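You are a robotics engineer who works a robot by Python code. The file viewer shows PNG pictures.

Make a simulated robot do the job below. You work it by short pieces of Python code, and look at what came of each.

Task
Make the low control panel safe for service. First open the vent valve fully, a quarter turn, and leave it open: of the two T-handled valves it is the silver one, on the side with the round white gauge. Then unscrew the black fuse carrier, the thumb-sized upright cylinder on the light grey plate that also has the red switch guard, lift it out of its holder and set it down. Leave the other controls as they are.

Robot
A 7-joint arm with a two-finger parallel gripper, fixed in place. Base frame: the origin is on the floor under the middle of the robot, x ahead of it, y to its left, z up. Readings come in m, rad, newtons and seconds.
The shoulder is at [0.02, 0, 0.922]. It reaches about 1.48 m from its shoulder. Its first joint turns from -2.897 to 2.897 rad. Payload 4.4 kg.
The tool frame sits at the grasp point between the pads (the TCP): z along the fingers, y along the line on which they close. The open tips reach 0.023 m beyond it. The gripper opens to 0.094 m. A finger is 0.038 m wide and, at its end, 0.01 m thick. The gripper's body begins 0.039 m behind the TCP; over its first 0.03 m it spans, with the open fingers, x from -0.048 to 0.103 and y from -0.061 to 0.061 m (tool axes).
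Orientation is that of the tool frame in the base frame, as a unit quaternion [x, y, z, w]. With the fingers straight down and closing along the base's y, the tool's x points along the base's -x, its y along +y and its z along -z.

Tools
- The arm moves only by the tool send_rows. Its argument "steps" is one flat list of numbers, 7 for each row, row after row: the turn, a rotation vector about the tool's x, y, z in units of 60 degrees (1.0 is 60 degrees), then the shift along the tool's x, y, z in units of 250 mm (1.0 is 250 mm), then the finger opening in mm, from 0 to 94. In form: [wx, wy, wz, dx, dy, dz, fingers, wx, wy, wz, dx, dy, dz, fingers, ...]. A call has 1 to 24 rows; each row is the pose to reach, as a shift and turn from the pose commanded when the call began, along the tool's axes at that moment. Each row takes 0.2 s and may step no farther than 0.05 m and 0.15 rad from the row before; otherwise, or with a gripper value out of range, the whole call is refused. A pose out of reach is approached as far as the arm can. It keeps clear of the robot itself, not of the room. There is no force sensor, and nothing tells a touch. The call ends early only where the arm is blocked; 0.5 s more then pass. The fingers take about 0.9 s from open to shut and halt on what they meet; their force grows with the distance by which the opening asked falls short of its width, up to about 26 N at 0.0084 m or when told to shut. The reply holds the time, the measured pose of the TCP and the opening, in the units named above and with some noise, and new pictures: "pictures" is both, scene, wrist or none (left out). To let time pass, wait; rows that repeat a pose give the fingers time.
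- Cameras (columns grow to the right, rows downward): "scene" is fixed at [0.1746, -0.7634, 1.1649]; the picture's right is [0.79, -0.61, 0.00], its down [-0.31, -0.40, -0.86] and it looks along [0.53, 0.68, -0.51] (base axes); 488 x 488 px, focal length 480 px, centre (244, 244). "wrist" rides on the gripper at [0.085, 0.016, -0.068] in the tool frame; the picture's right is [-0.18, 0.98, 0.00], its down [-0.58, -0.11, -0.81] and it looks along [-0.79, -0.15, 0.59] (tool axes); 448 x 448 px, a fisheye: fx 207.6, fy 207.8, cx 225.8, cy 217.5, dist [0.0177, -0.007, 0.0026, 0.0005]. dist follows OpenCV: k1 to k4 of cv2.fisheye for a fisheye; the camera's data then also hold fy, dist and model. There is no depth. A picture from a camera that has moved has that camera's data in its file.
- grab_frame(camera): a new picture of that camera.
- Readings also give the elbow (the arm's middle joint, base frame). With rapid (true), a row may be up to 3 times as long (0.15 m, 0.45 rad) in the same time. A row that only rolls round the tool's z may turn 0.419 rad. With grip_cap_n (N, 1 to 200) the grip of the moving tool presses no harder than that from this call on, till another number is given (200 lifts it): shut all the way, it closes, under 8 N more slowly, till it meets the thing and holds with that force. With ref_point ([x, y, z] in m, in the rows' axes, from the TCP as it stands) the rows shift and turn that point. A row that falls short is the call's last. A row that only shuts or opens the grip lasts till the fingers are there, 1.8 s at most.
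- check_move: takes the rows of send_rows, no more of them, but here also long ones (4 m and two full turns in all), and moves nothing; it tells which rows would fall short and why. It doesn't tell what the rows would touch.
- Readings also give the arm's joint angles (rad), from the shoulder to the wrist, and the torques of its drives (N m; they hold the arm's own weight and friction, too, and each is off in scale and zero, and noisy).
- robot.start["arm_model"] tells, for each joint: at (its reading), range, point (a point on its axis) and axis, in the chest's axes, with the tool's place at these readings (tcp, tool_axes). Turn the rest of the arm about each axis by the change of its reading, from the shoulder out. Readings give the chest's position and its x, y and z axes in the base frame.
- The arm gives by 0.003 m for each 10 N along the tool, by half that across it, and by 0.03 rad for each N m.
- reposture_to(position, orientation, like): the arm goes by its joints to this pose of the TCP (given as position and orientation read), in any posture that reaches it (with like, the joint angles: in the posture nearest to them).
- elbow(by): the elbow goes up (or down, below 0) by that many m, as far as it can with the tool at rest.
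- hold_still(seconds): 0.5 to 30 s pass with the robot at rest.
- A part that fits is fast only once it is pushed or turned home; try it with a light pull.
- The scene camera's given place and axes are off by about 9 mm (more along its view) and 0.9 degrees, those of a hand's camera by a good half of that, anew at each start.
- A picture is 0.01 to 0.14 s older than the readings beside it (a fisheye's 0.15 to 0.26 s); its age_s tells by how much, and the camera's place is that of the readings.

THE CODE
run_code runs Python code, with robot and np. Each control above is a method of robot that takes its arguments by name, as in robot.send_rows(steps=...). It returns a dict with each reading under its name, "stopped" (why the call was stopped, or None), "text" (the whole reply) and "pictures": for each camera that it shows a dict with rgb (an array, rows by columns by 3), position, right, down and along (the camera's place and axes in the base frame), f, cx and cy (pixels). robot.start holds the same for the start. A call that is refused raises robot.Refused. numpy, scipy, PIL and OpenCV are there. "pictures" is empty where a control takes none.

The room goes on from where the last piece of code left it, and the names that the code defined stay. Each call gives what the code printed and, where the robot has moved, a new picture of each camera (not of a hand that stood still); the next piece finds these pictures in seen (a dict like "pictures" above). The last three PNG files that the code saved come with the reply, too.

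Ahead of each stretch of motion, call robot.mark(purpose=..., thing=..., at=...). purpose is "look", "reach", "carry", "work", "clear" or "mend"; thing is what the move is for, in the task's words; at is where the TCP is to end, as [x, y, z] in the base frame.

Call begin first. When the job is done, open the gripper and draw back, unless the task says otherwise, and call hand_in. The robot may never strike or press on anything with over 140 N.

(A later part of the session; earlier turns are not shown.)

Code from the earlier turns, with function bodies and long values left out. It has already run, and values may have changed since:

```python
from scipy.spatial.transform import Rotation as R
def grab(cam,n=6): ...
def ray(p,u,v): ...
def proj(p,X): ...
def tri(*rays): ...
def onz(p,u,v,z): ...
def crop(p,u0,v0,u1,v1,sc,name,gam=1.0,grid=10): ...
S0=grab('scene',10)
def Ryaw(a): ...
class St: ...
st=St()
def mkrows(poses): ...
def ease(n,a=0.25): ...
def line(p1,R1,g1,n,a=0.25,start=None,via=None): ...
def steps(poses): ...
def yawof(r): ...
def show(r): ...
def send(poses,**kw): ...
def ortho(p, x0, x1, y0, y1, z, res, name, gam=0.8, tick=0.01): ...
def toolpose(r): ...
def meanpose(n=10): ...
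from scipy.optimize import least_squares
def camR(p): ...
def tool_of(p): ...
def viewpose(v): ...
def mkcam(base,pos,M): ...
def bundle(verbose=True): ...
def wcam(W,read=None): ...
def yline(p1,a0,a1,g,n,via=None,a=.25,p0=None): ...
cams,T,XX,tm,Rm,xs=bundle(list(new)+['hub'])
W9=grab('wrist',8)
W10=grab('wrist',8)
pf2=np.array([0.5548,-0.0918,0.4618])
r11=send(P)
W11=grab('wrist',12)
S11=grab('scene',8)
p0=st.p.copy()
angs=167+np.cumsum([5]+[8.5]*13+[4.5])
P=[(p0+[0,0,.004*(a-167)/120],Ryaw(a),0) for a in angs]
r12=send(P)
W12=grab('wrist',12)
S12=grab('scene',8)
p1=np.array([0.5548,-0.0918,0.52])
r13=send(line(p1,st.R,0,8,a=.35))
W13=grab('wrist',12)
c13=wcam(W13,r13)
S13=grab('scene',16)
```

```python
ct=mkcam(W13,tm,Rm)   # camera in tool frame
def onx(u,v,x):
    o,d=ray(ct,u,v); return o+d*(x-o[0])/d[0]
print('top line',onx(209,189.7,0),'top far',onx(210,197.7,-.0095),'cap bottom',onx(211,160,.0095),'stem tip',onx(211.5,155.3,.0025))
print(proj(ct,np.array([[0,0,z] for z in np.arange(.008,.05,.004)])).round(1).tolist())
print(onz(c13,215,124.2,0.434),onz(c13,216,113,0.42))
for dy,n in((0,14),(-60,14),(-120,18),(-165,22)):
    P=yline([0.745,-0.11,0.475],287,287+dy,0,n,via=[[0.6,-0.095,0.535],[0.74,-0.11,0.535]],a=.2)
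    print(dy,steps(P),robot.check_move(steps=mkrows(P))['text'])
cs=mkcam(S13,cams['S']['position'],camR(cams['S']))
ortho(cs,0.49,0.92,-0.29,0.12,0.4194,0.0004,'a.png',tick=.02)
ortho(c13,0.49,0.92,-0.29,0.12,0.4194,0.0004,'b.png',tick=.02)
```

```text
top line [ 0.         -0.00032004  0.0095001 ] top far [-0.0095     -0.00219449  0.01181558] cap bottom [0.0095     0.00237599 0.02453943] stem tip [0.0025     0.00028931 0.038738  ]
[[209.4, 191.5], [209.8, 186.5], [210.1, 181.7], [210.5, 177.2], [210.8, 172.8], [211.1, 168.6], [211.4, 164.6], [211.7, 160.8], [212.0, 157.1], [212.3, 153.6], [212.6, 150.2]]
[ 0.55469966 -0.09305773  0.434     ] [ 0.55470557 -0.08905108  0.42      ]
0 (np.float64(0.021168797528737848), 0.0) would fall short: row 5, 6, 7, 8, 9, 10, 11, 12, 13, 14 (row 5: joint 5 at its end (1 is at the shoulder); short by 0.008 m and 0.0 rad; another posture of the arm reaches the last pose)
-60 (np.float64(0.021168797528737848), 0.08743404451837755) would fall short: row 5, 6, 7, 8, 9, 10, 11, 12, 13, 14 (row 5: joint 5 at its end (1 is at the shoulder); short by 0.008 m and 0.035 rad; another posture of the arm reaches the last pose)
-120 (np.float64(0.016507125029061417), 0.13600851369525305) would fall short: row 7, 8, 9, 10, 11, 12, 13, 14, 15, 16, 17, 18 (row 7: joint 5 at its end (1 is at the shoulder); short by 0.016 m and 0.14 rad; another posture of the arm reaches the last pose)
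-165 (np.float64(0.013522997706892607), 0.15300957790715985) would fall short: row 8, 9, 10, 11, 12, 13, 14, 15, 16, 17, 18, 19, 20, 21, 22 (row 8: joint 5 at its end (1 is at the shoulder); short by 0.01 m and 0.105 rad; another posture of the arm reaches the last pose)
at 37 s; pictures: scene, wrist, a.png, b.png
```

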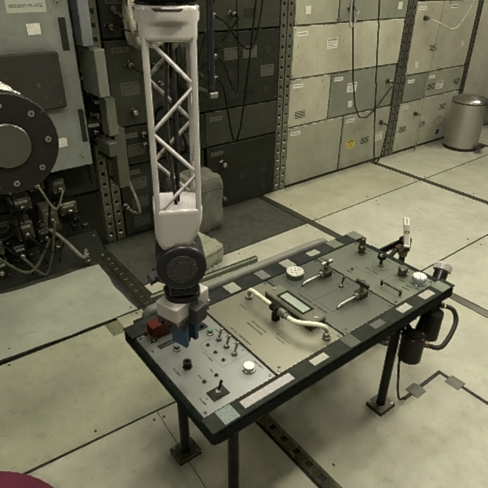

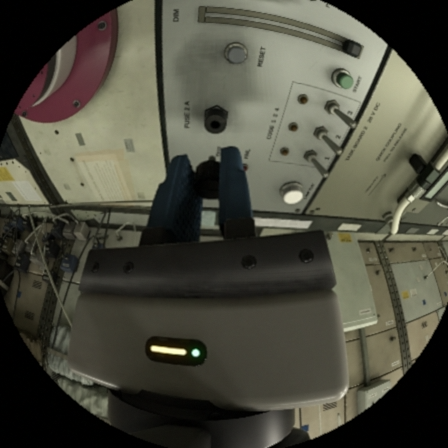

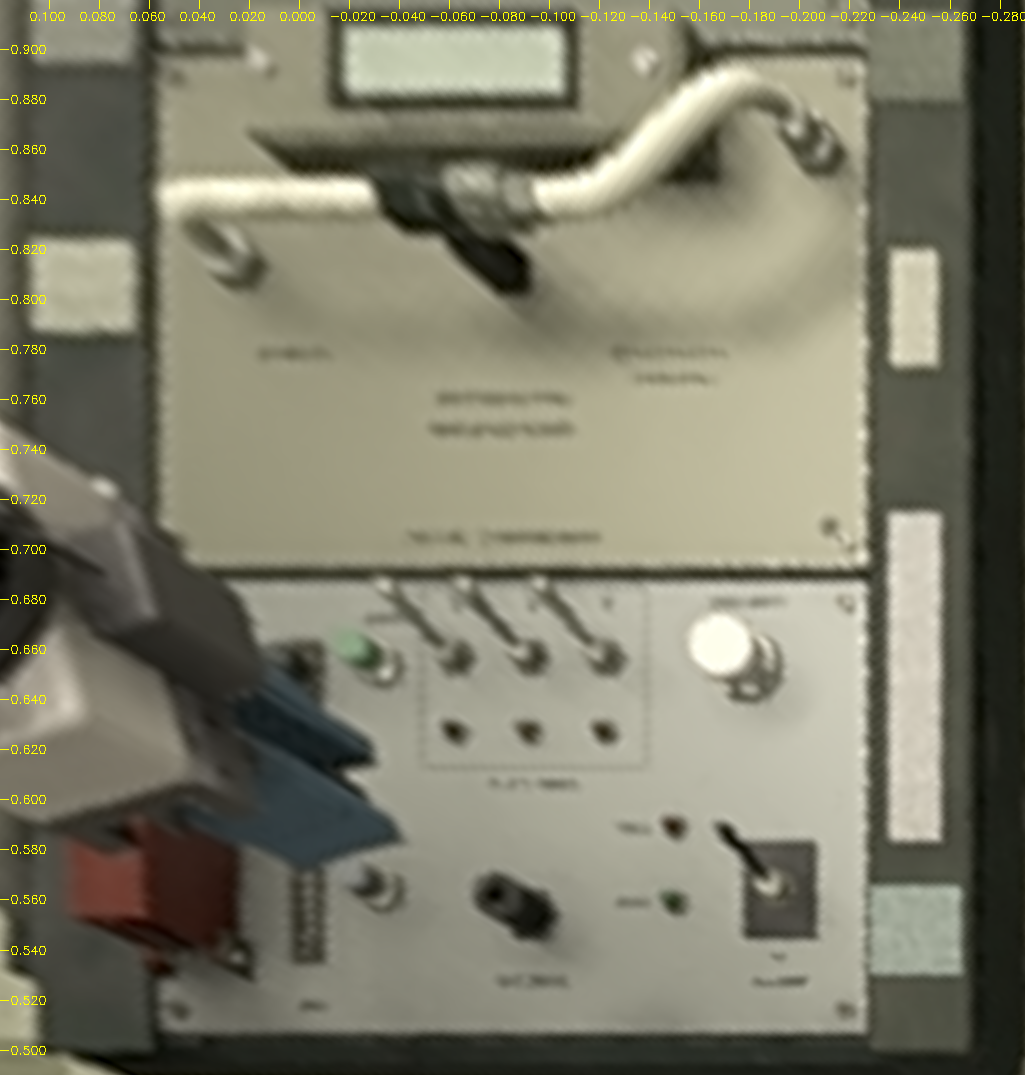

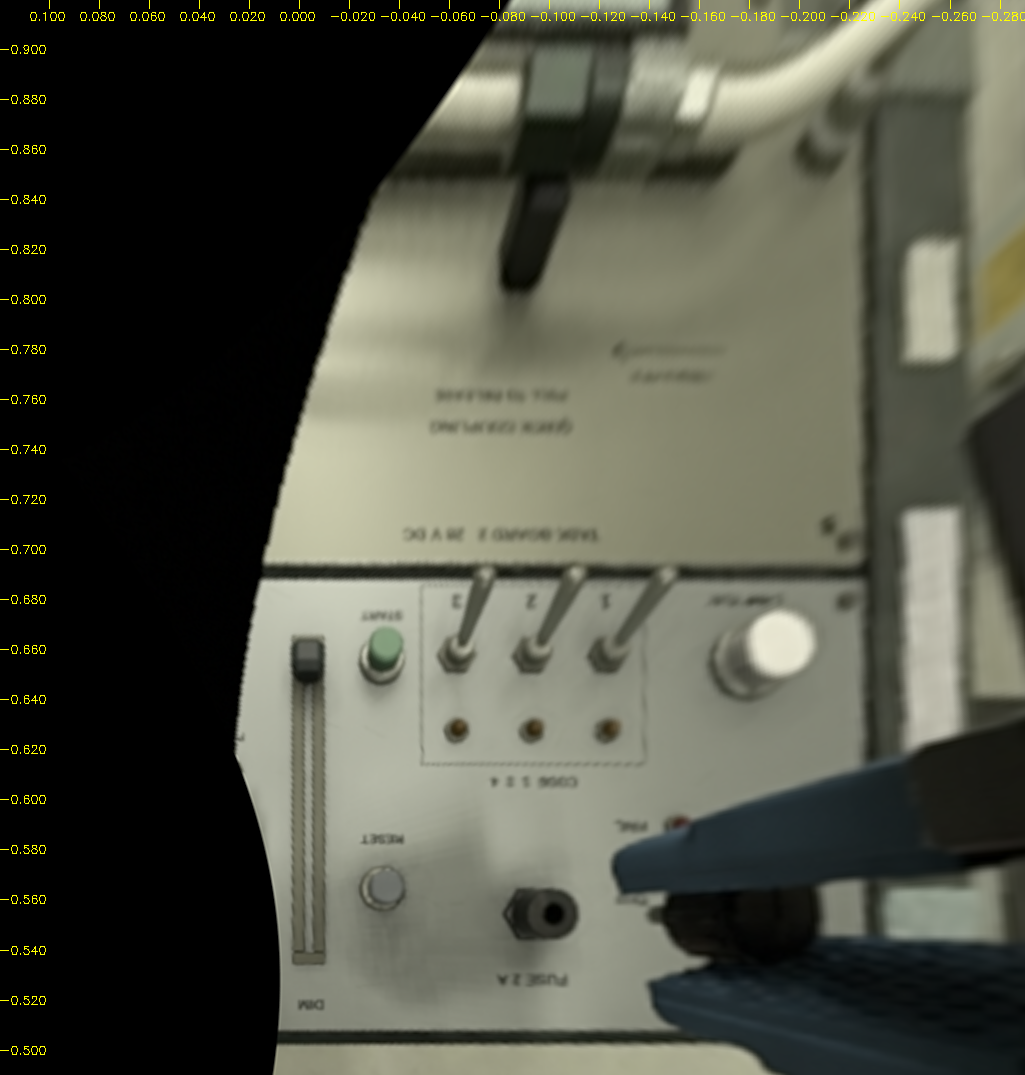

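```python
am=robot.start['arm_model']
def fk(q):
    Rr=np.eye(3); t=np.zeros(3)
    for i in range(7):
        Ri=R.from_rotvec(np.array(am['axis'][i])*(q[i]-am['at'][i])).as_matrix(); c=np.array(am['point'][i])
        t=t+Rr@(c-Ri@c); Rr=Rr@Ri
    return Rr@np.array(am['tcp'])+t+[0,0,0.9223], Rr@np.array(am['tool_axes']).T
q0=np.array(r13['joint angles']); print(fk(q0)[0],r13['position'])
tp=np.array([0.735,-0.13,0.51]); tR=Ryaw(95)
qn=q0.copy(); qn[4]=0; qn[5]=.2; qn[6]=-1.83
def f(q):
    p,M=fk(q); return np.concatenate([(p-tp)*100,R.from_matrix(M@tR.T).as_rotvec()*30,(q-qn)*.05])
q1=least_squares(f,qn).x; print(q1.round(3))
for s in np.linspace(0,1,11):
    p,M=fk(q0+(q1-q0)*s); print(p.round(3),(p+M@[0,0,.04]).round(3),(p+M@[.103,0,-.039]).round(3),np.degrees(np.arccos(-M[2,2])).round(1))
```

```text
[ 0.55349558 -0.09256676  0.52025013] [0.5549, -0.0928, 0.5204]
[ 0.18   0.679  0.455  1.782 -0.     0.226 -1.838]
[ 0.553 -0.093  0.52 ] [ 0.553 -0.093  0.48 ] [0.524 0.006 0.559] 0.2
[ 0.579 -0.1    0.518] [ 0.58  -0.101  0.478] [0.582 0.004 0.555] 2.5
[ 0.602 -0.109  0.516] [ 0.605 -0.111  0.477] [ 0.638 -0.011  0.553] 4.7
[ 0.623 -0.118  0.515] [ 0.626 -0.121  0.476] [ 0.687 -0.037  0.553] 6.6
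[ 0.641 -0.127  0.514] [ 0.645 -0.131  0.475] [ 0.728 -0.071  0.554] 7.8
[ 0.658 -0.134  0.513] [ 0.661 -0.139  0.474] [ 0.756 -0.11   0.557] 8.5
[ 0.672 -0.139  0.513] [ 0.674 -0.144  0.473] [ 0.772 -0.149  0.558] 8.4
[ 0.686 -0.141  0.512] [ 0.688 -0.146  0.472] [ 0.776 -0.184  0.559] 7.5
[ 0.701 -0.14   0.511] [ 0.701 -0.144  0.471] [ 0.771 -0.211  0.558] 5.8
[ 0.717 -0.136  0.51 ] [ 0.717 -0.139  0.47 ] [ 0.758 -0.228  0.554] 3.3
code29:16: RuntimeWarning: invalid value encountered in arccos
  p,M=fk(q0+(q1-q0)*s); print(p.round(3),(p+M@[0,0,.04]).round(3),(p+M@[.103,0,-.039]).round(3),np.degrees(np.arccos(-M[2,2])).round(1))
[ 0.735 -0.13   0.51 ] [ 0.735 -0.13   0.47 ] [ 0.744 -0.233  0.549] nan
at 37 s; pictures: none, as the robot has not moved
```

```python
tp=np.array([0.735,-0.13,0.52])
q1=least_squares(f,qn).x
robot.mark(purpose="carry",thing="black fuse carrier",at=tp.tolist())
r14=robot.reposture_to(position=tp.tolist(),orientation=R.from_matrix(tR).as_quat().tolist(),like=q1.tolist())
show(r14); print(r14['text'])
st.p=tp.copy(); st.R=tR.copy()
W14=grab('wrist',12); c14=wcam(W14,r14); S14=grab('scene',16)
crop(W14,165,85,265,215,9,'a.png',.55)
crop(S14,235,295,305,375,14,'c.png',.6,grid=5)
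ortho(c14,0.62,0.86,-0.27,0.02,0.4194,0.0003,'b.png',tick=.02)
```

```text
Traceback (most recent call last):
  File "code30", line 5, in <module>
    r14=robot.reposture_to(position=tp.tolist(),orientation=R.from_matrix(tR).as_quat().tolist(),like=q1.tolist())
Refused: it found no way there; nothing moved
at 37 s; pictures: scene, wrist
```

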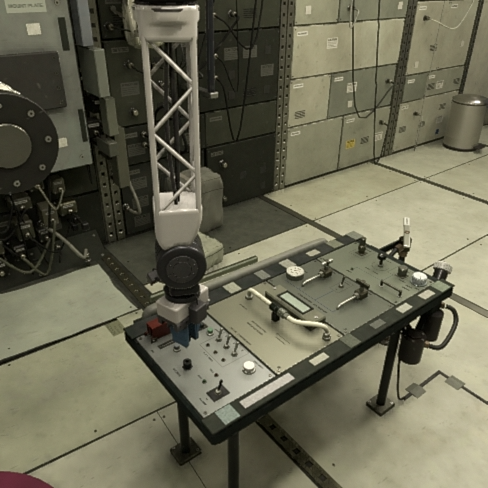

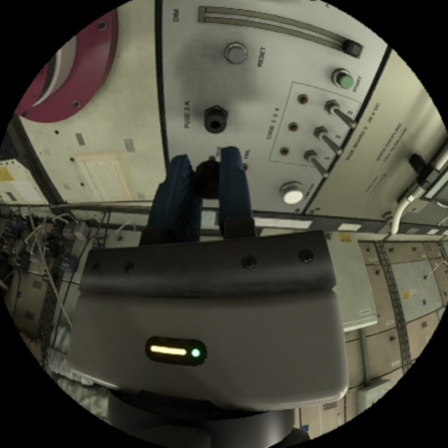

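```python
def jpath(tp,yaw,n=24,a=.1,q6bump=0):
    global qn
    tR=Ryaw(yaw); qn=q0.copy(); qn[4]=0; qn[5]=.2; qn[6]=-np.radians(yaw)-.17
    def f(q):
        p,M=fk(q); return np.concatenate([(p-tp)*100,R.from_matrix(M@tR.T).as_rotvec()*30,(q-qn)*.05])
    q1=least_squares(f,qn).x; e0=st.p-fk(q0)[0]; P=[]
    for s in ease(n,a):
        q=q0+(q1-q0)*s; q[5]+=q6bump*np.sin(np.pi*s)
        p,M=fk(q); P.append((p+e0*(1-s),M,0))
    P[-1]=(np.array(tp),tR,0)
    return P
for yaw in(120,110):
  for b in(0,-.04):
    P=jpath(np.array([0.735,-0.13,0.51]),yaw,q6bump=b); print(yaw,b,steps(P),robot.check_move(steps=mkrows(P))['text'])
# level alternative: unwind first, then go out
for tot,k in((200,3),(240,2),(287,2),(287,1.5)):
    P=[]
    for s in ease(24,.1):
        P.append((st.p+(np.array([0.735,-0.13,0.51])-st.p)*s**k,Ryaw(287-tot*s),0))
    print(tot,k,steps(P),robot.check_move(steps=mkrows(P))['text'])
```

```text
120 0 (np.float64(0.01167136544789024), 0.13209358450248943) every row is in reach
120 -0.04 (np.float64(0.010860401846646377), 0.1314743056175358) every row is in reach
110 0 (np.float64(0.01167105159658713), 0.13985603843680958) every row is in reach
110 -0.04 (np.float64(0.010860141345298831), 0.13928125595685484) every row is in reach
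200 3 (np.float64(0.021339268648240227), 0.1567707942148875) would fall short: row 17, 21, 22, 23, 24 (row 17: the arm can't take that pose from this posture; short by 0.009 m and 0.105 rad; another posture of the arm reaches the last pose)
240 2 (np.float64(0.015349242362700967), 0.18812495305786495) would fall short: row 14, 18, 19, 20, 21, 22, 23, 24 (row 14: the arm can't take that pose from this posture; short by 0.004 m and 0.052 rad; another posture of the arm reaches the last pose)
287 2 (np.float64(0.015349242362700967), 0.22496608969836285) would fall short: row 15, 16, 17, 18, 19, 20, 21, 22, 23, 24 (row 15: joint 7 at its end (1 is at the shoulder); short by 0.01 m and 4.835 rad; another posture of the arm reaches the last pose)
287 1.5 (np.float64(0.0119585739741746), 0.22496608969836285) would fall short: row 12, 15, 16, 17, 18, 19, 20, 21, 22, 23, 24 (row 12: the arm can't take that pose from this posture; short by 0.004 m and 0.105 rad; another posture of the arm reaches the last pose)
at 37 s; pictures: scene, wrist
```

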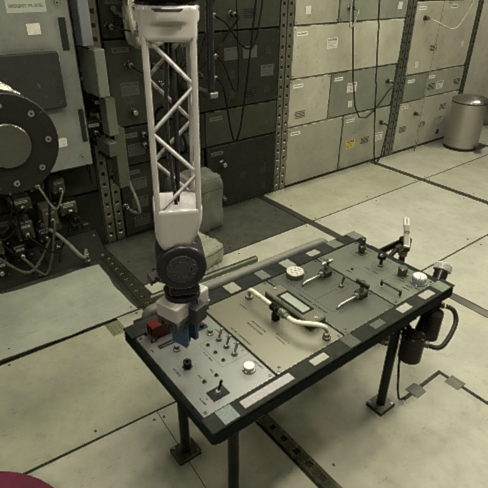

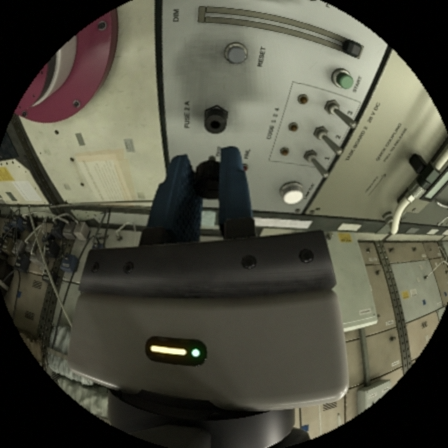

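```python
tp=np.array([0.73,-0.135,0.51])
P=jpath(tp,110); print(steps(P)); chk=robot.check_move(steps=mkrows(P))['text']; print(chk)
assert 'every row' in chk
robot.mark(purpose="carry",thing="black fuse carrier",at=tp.tolist())
r14=send(P)
W14=grab('wrist',12); c14=wcam(W14,r14); S14=grab('scene',16)
crop(W14,165,85,265,215,9,'a.png',.55)
crop(S14,235,295,305,375,14,'c.png',.6,grid=5)
ortho(c14,0.62,0.86,-0.27,0.02,0.4194,0.0003,'b.png',tick=.02)
```

```text
(np.float64(0.011437530263272025), 0.13979641474098645)
every row is in reach
t 42.5 pos [0.7304, -0.1367, 0.51] yaw/tilt [ 1.1004e+02  1.6000e-01 -3.0000e-02] grip 0.0186 stopped None
  q [0.188, 0.969, -0.096, 2.096, -0.014, 0.173, -2.094] tau [1.89, -66.17, -28.58, -6.16, 0.59, 0.18, 0.7]
at 43 s; pictures: scene, wrist, a.png, c.png, b.png
```

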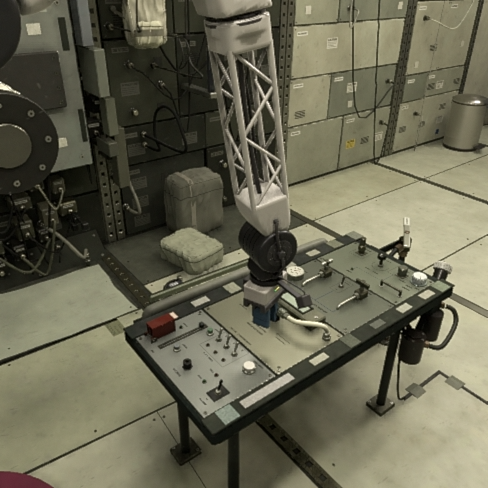

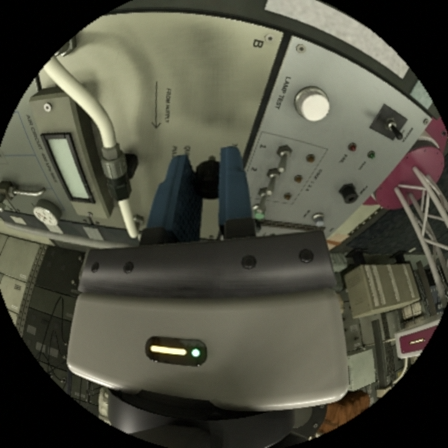

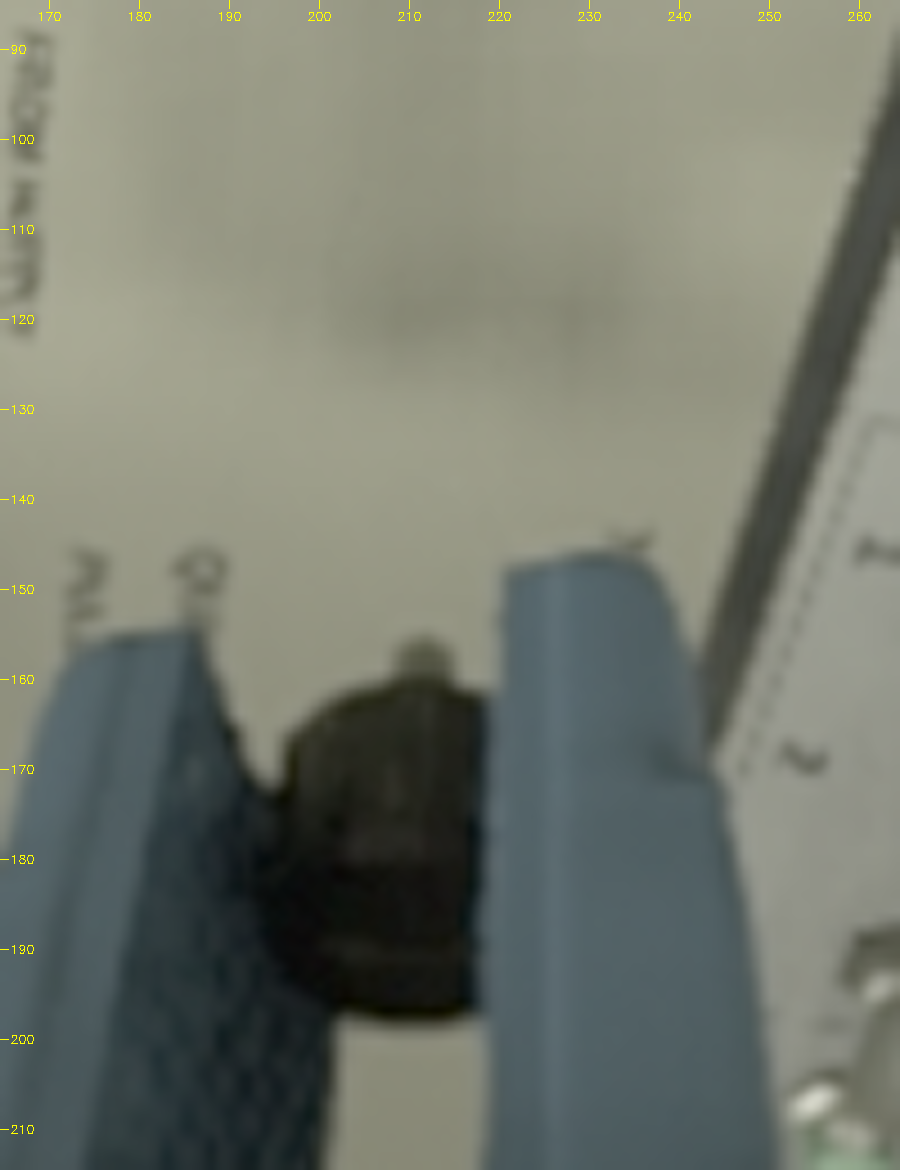

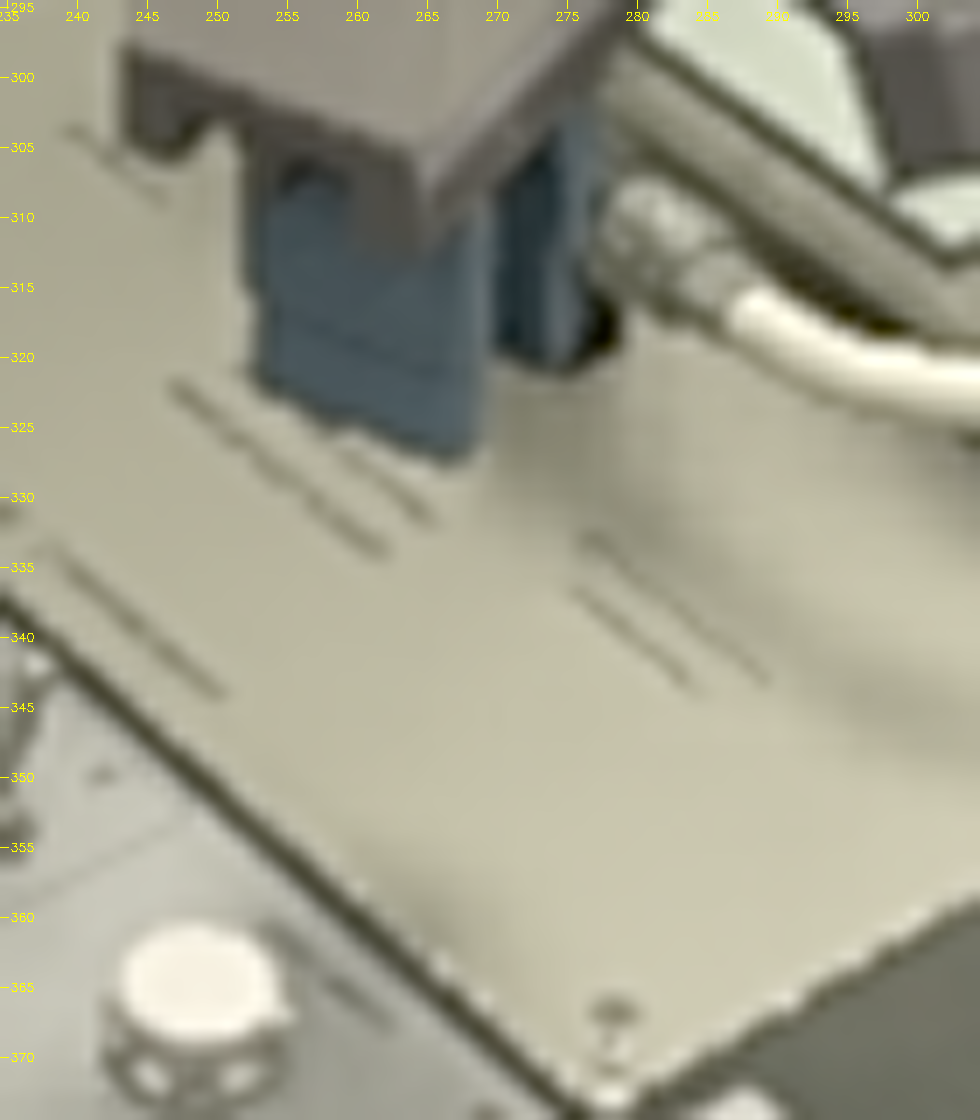

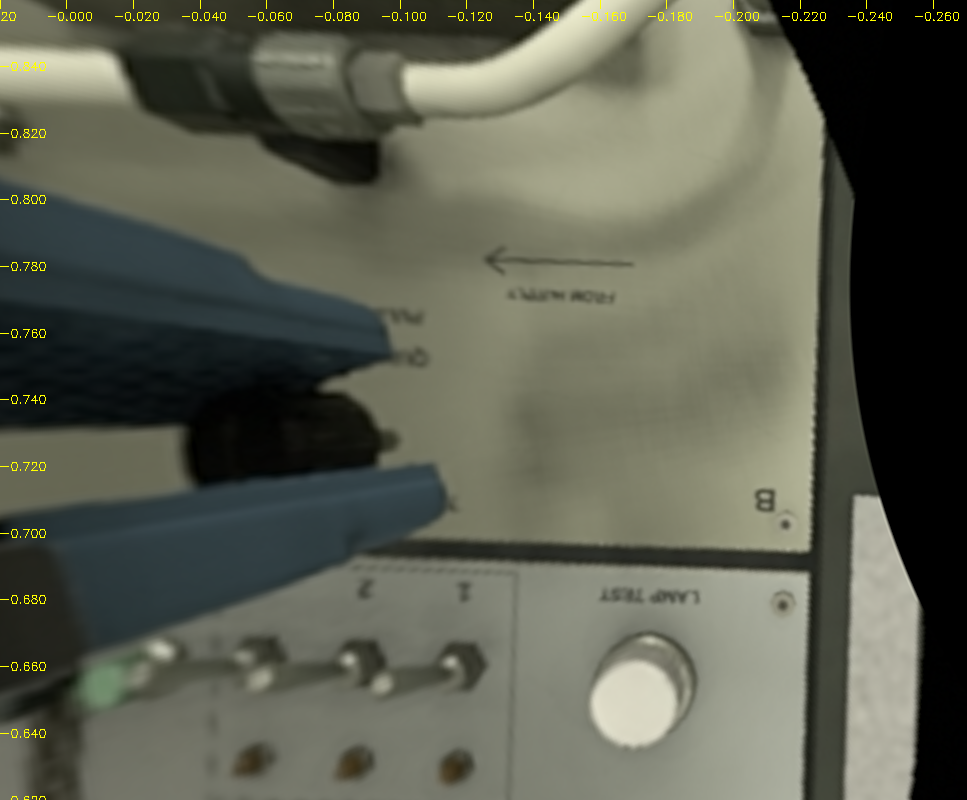

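```python
ps=np.array([0.733,-0.135,0.4562])
robot.mark(purpose="carry",thing="black fuse carrier",at=ps.tolist())
zs=[0.505,0.495,0.484,0.474,0.467,0.4625,0.4595,0.4575,0.4562,0.4562]
P=[(np.array([0.73+0.003*min(1,(0.51-z)/0.04),-0.135,z]),st.R,0) for z in zs]
r15=send(P)
W15=grab('wrist',12); c15=wcam(W15,r15); S15=grab('scene',16)
crop(W15,175,130,245,210,13,'a.png',.6)
crop(W14,175,130,245,210,13,'b.png',.6)
crop(S15,235,305,305,375,14,'c.png',.6,grid=5)
print(W15['position'],W14['position'],fk(r15['joint angles'])[0],fk(r14['joint angles'])[0])
```

```text
t 44.6 pos [0.7322, -0.1346, 0.458] yaw/tilt [ 1.1036e+02  1.6000e-01 -3.0000e-02] grip 0.0186 stopped None
  q [0.187, 1.033, -0.068, 2.046, -0.019, 0.133, -2.089] tau [1.67, -63.83, -27.18, -5.47, 0.64, -0.16, 0.75]
[ 0.7464 -0.22    0.5275] [ 0.7444 -0.2216  0.5772] [ 0.73274168 -0.13523998  0.4583334 ] [ 0.73163146 -0.13574748  0.50997767]
at 45 s; pictures: scene, wrist, a.png, b.png, c.png
```

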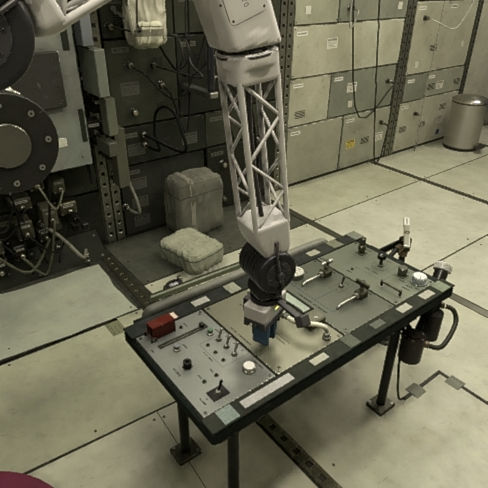

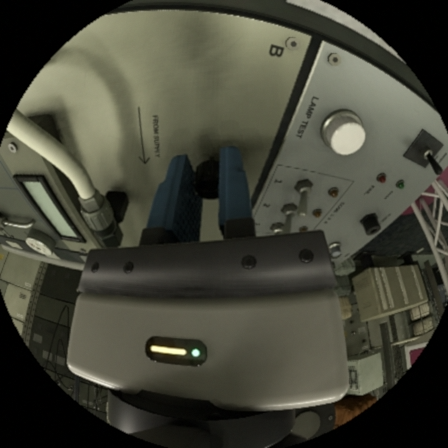

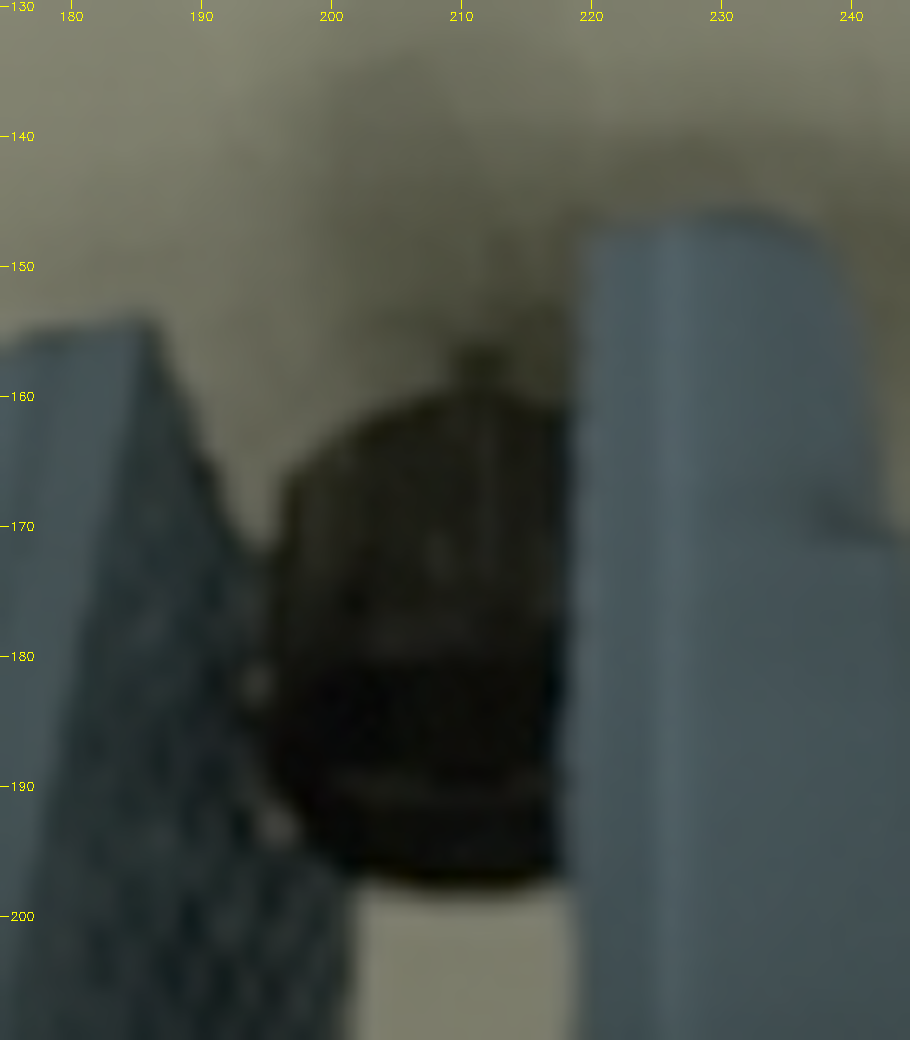

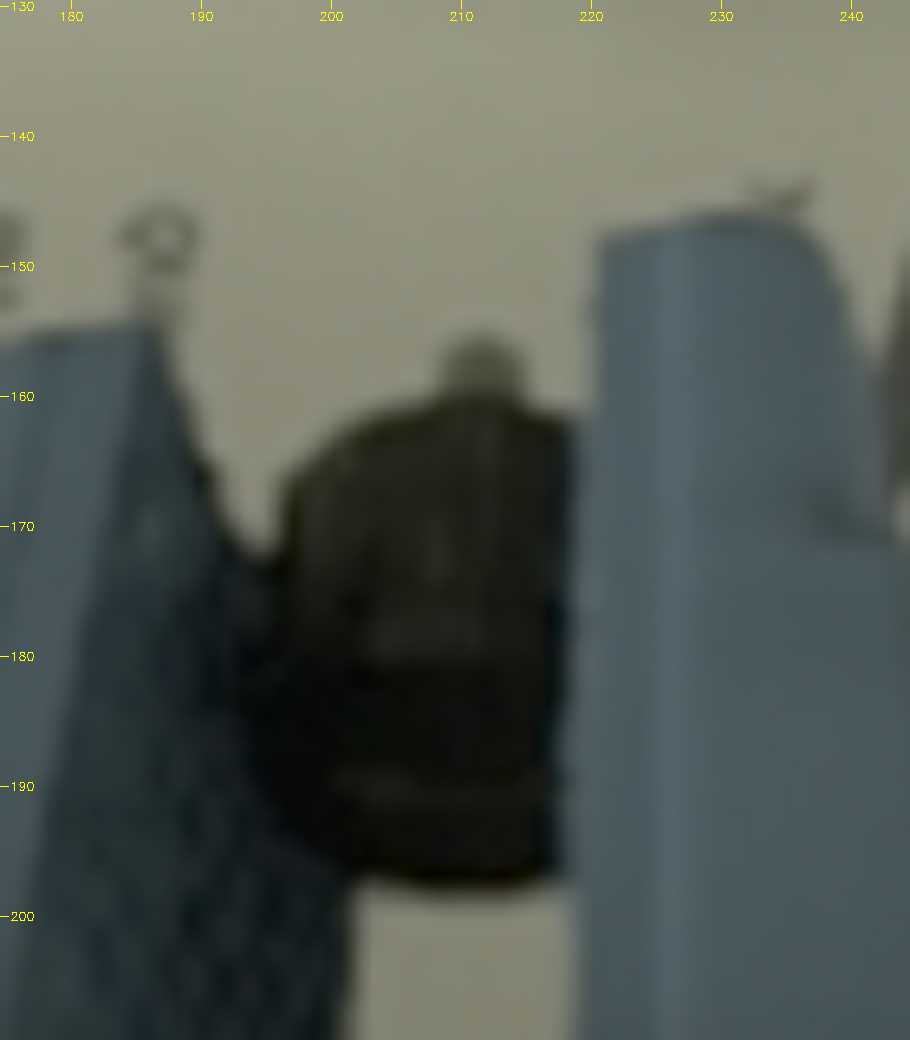

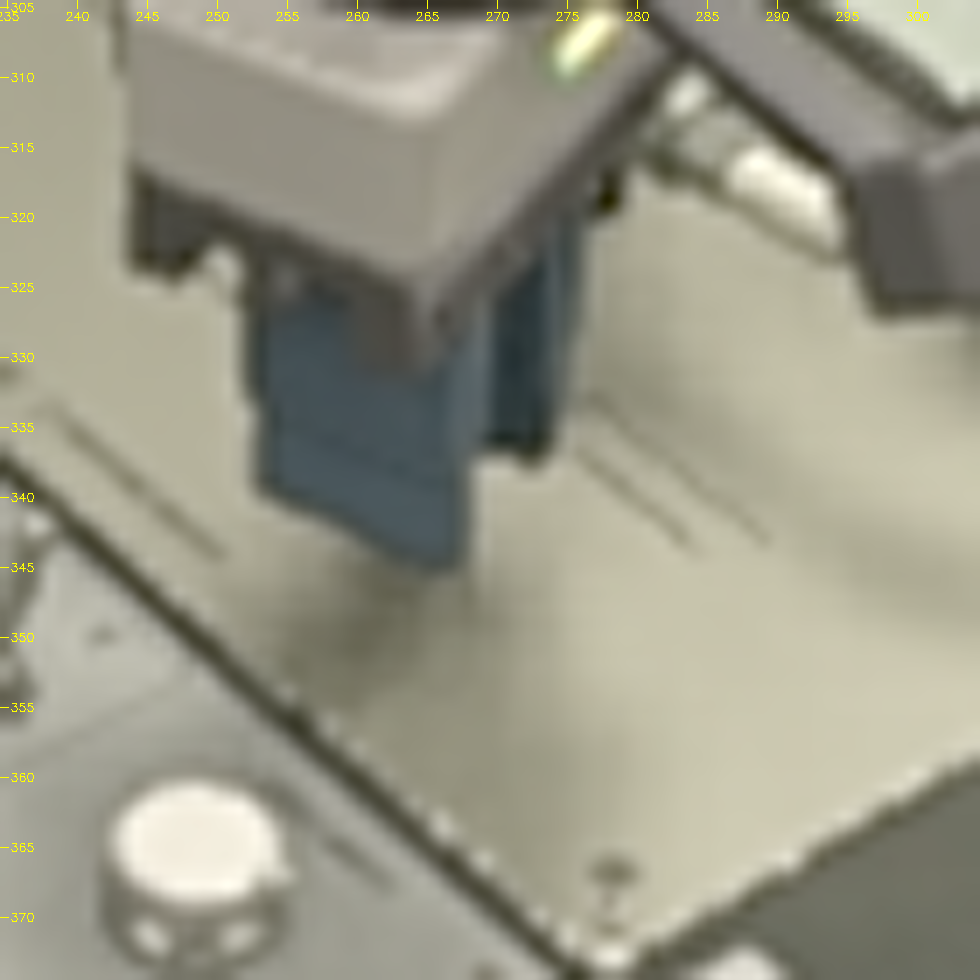

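```python
pr=ps+[0,0,.0014]
robot.mark(purpose="clear",thing="black fuse carrier",at=pr.tolist())
r16=send([(pr,st.R,0),(pr,st.R,0),(pr,st.R,46)])
W16=grab('wrist',12); c16=wcam(W16,r16); S16=grab('scene',16)
crop(W16,150,110,270,220,9,'a.png',.6)
crop(S16,235,305,305,375,14,'c.png',.6,grid=5)
```

```text
t 45.7 pos [0.7336, -0.1356, 0.4571] yaw/tilt [ 1.1011e+02  3.2000e-01 -6.0000e-02] grip 0.0465 stopped None
  q [0.187, 1.035, -0.066, 2.044, -0.012, 0.134, -2.096] tau [1.91, -69.06, -28.91, -5.2, 0.59, 0.15, 0.7]
at 46 s; pictures: scene, wrist, a.png, c.png
```

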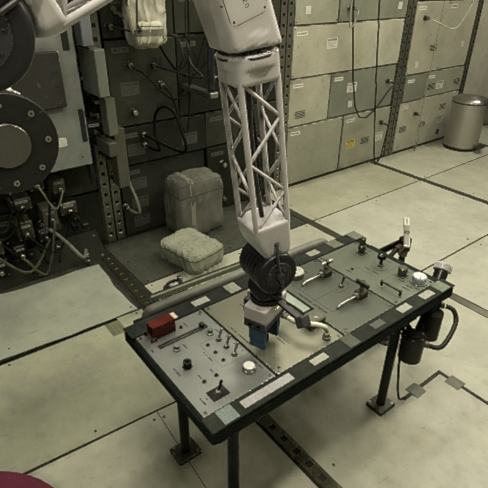

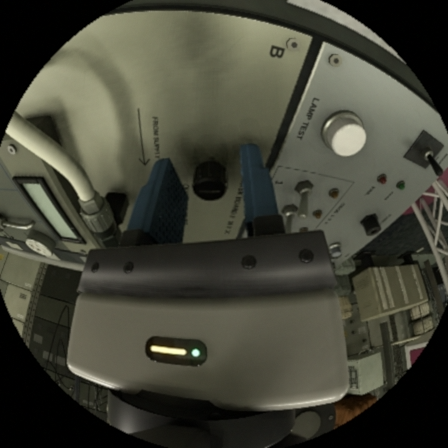

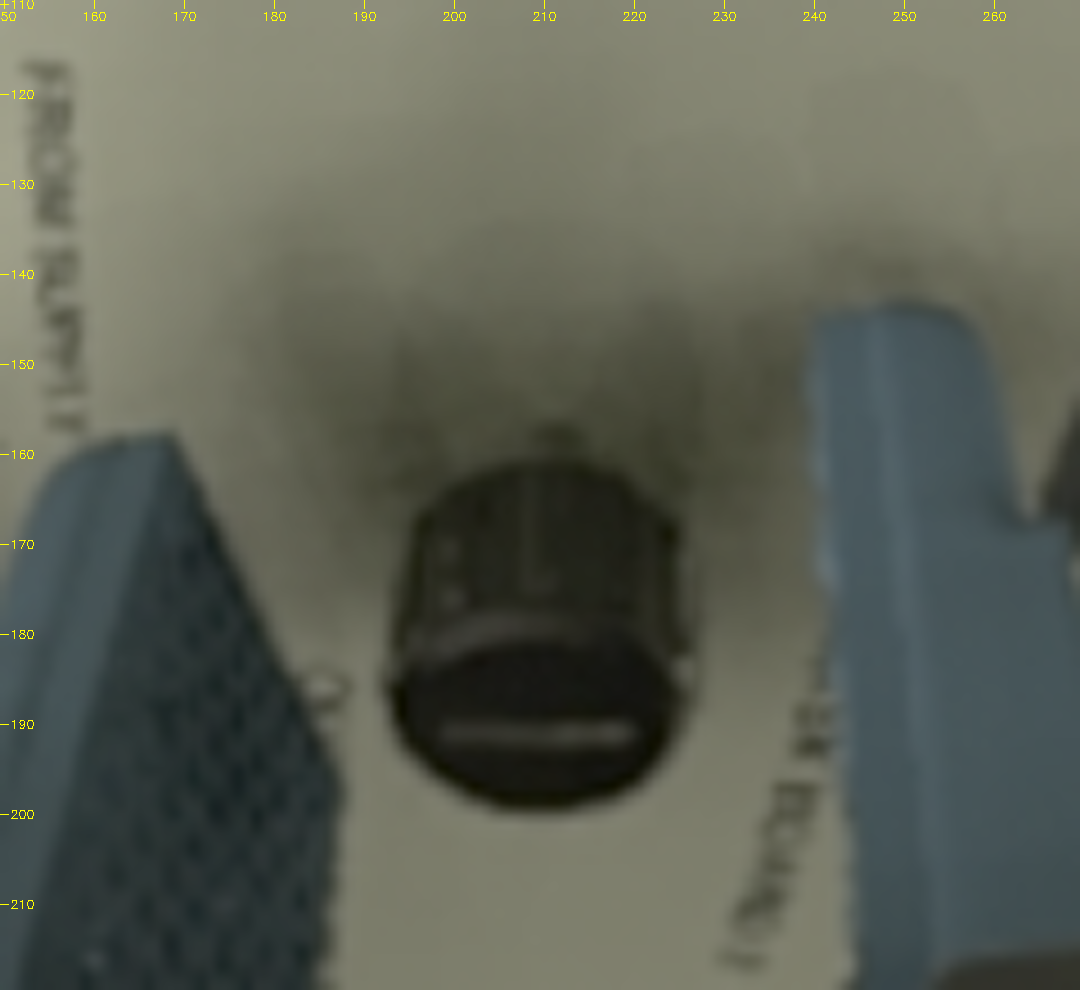

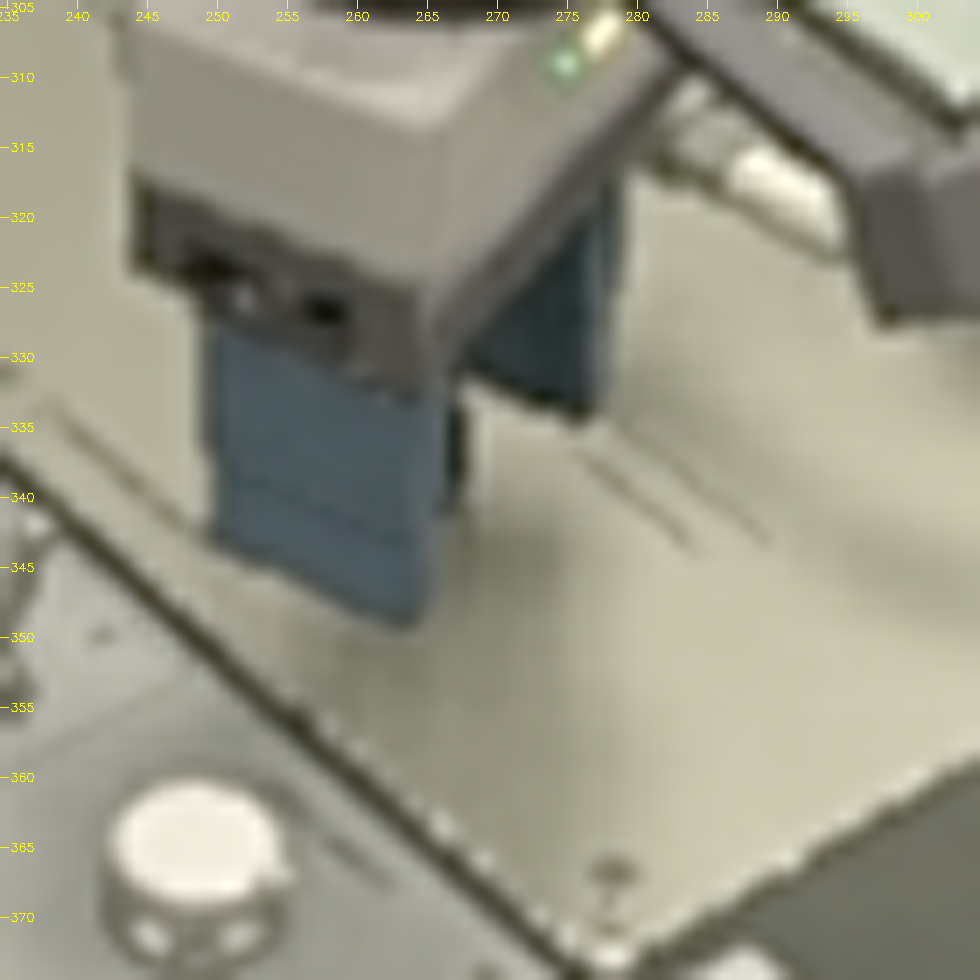

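```python
pe=np.array([0.733,-0.135,0.62])
P=line(pe,st.R,46,9,a=.35)
P=[(p,M,46 if p[2]<0.52 else 80) for p,M,g in P]
chk=robot.check_move(steps=mkrows(P))['text']; print(chk); assert 'every row' in chk
robot.mark(purpose="clear",thing="black fuse carrier",at=pe.tolist())
r17=send(P)
W17=grab('wrist',12); c17=wcam(W17,r17); S17=grab('scene',16)
crop(S17,130,235,440,430,4,'a.png',.75,grid=20)
crop(S0,130,235,440,430,4,'b.png',.75,grid=20)
crop(W17,40,30,400,230,3,'c.png',.7,grid=20)
```

```text
every row is in reach
t 48.0 pos [0.7322, -0.1343, 0.6213] yaw/tilt [110.11   0.23  -0.12] grip 0.0805 stopped None
  q [0.187, 0.796, -0.082, 2.138, -0.007, 0.293, -2.103] tau [1.95, -62.46, -28.65, -9.24, 0.63, 0.28, 0.69]
at 48 s; pictures: scene, wrist, a.png, b.png, c.png
```

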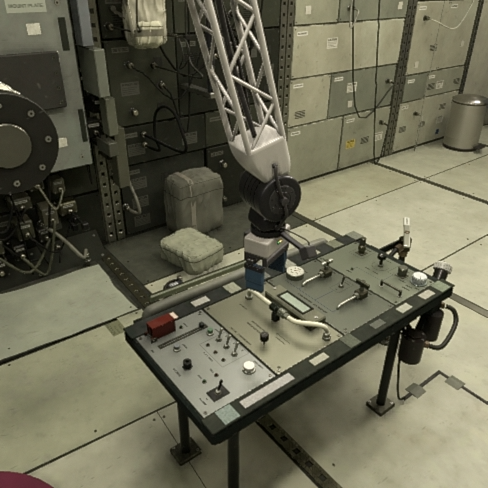

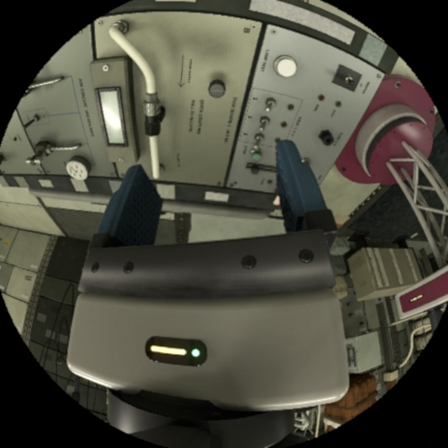

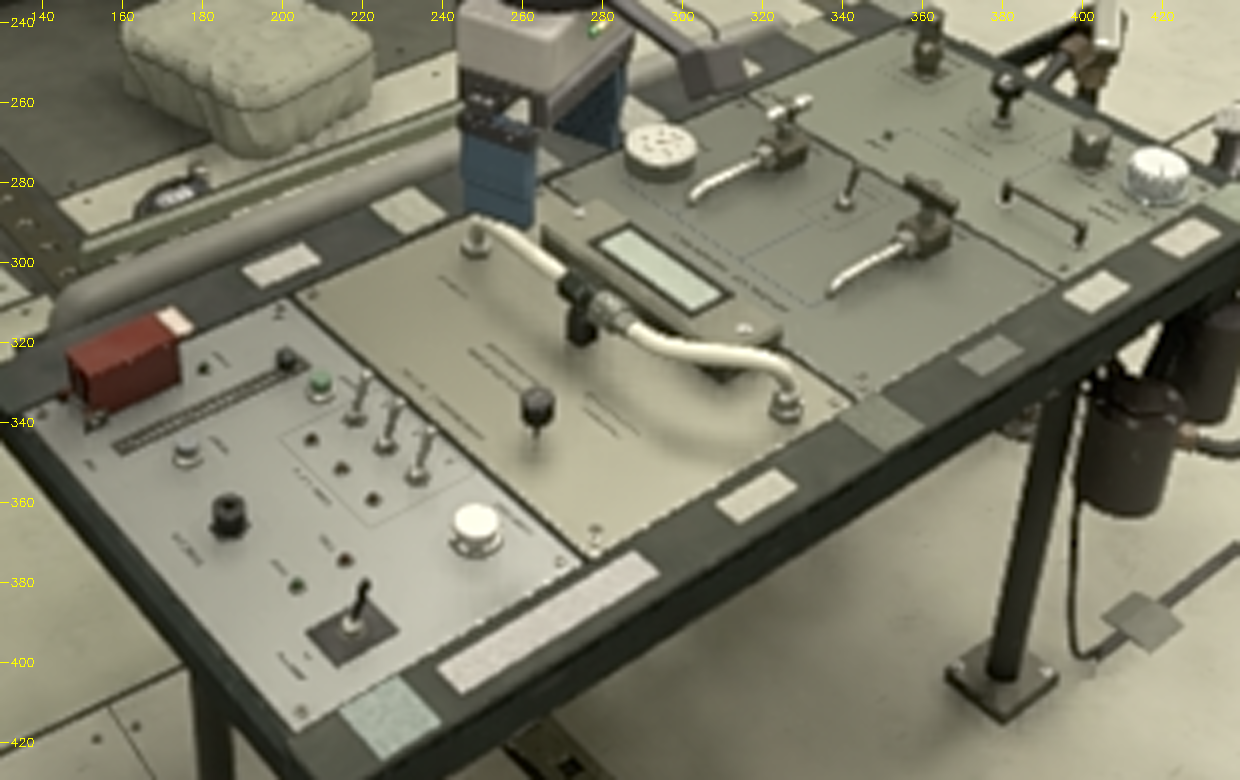

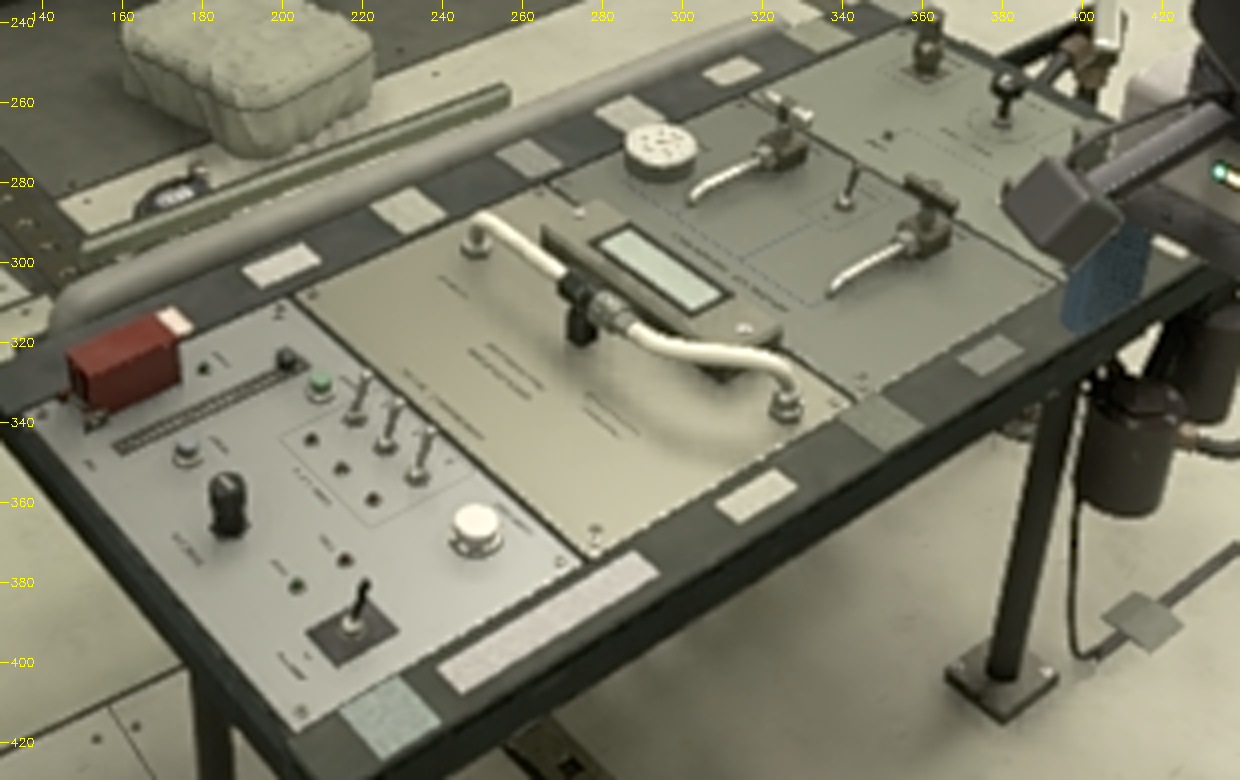

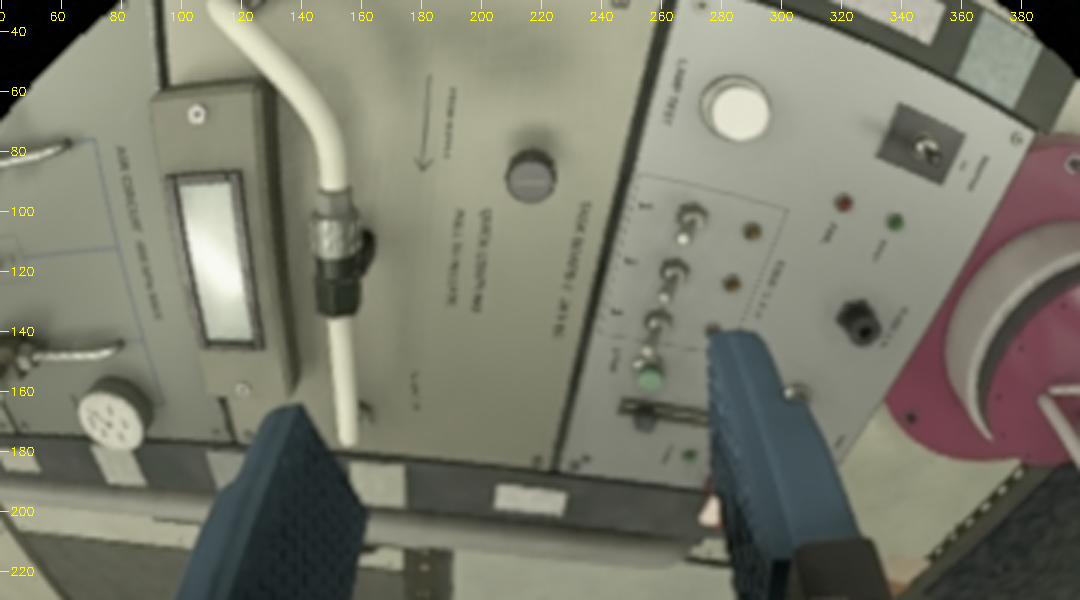

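Request:
hand_in()

```text
Handed in.
```

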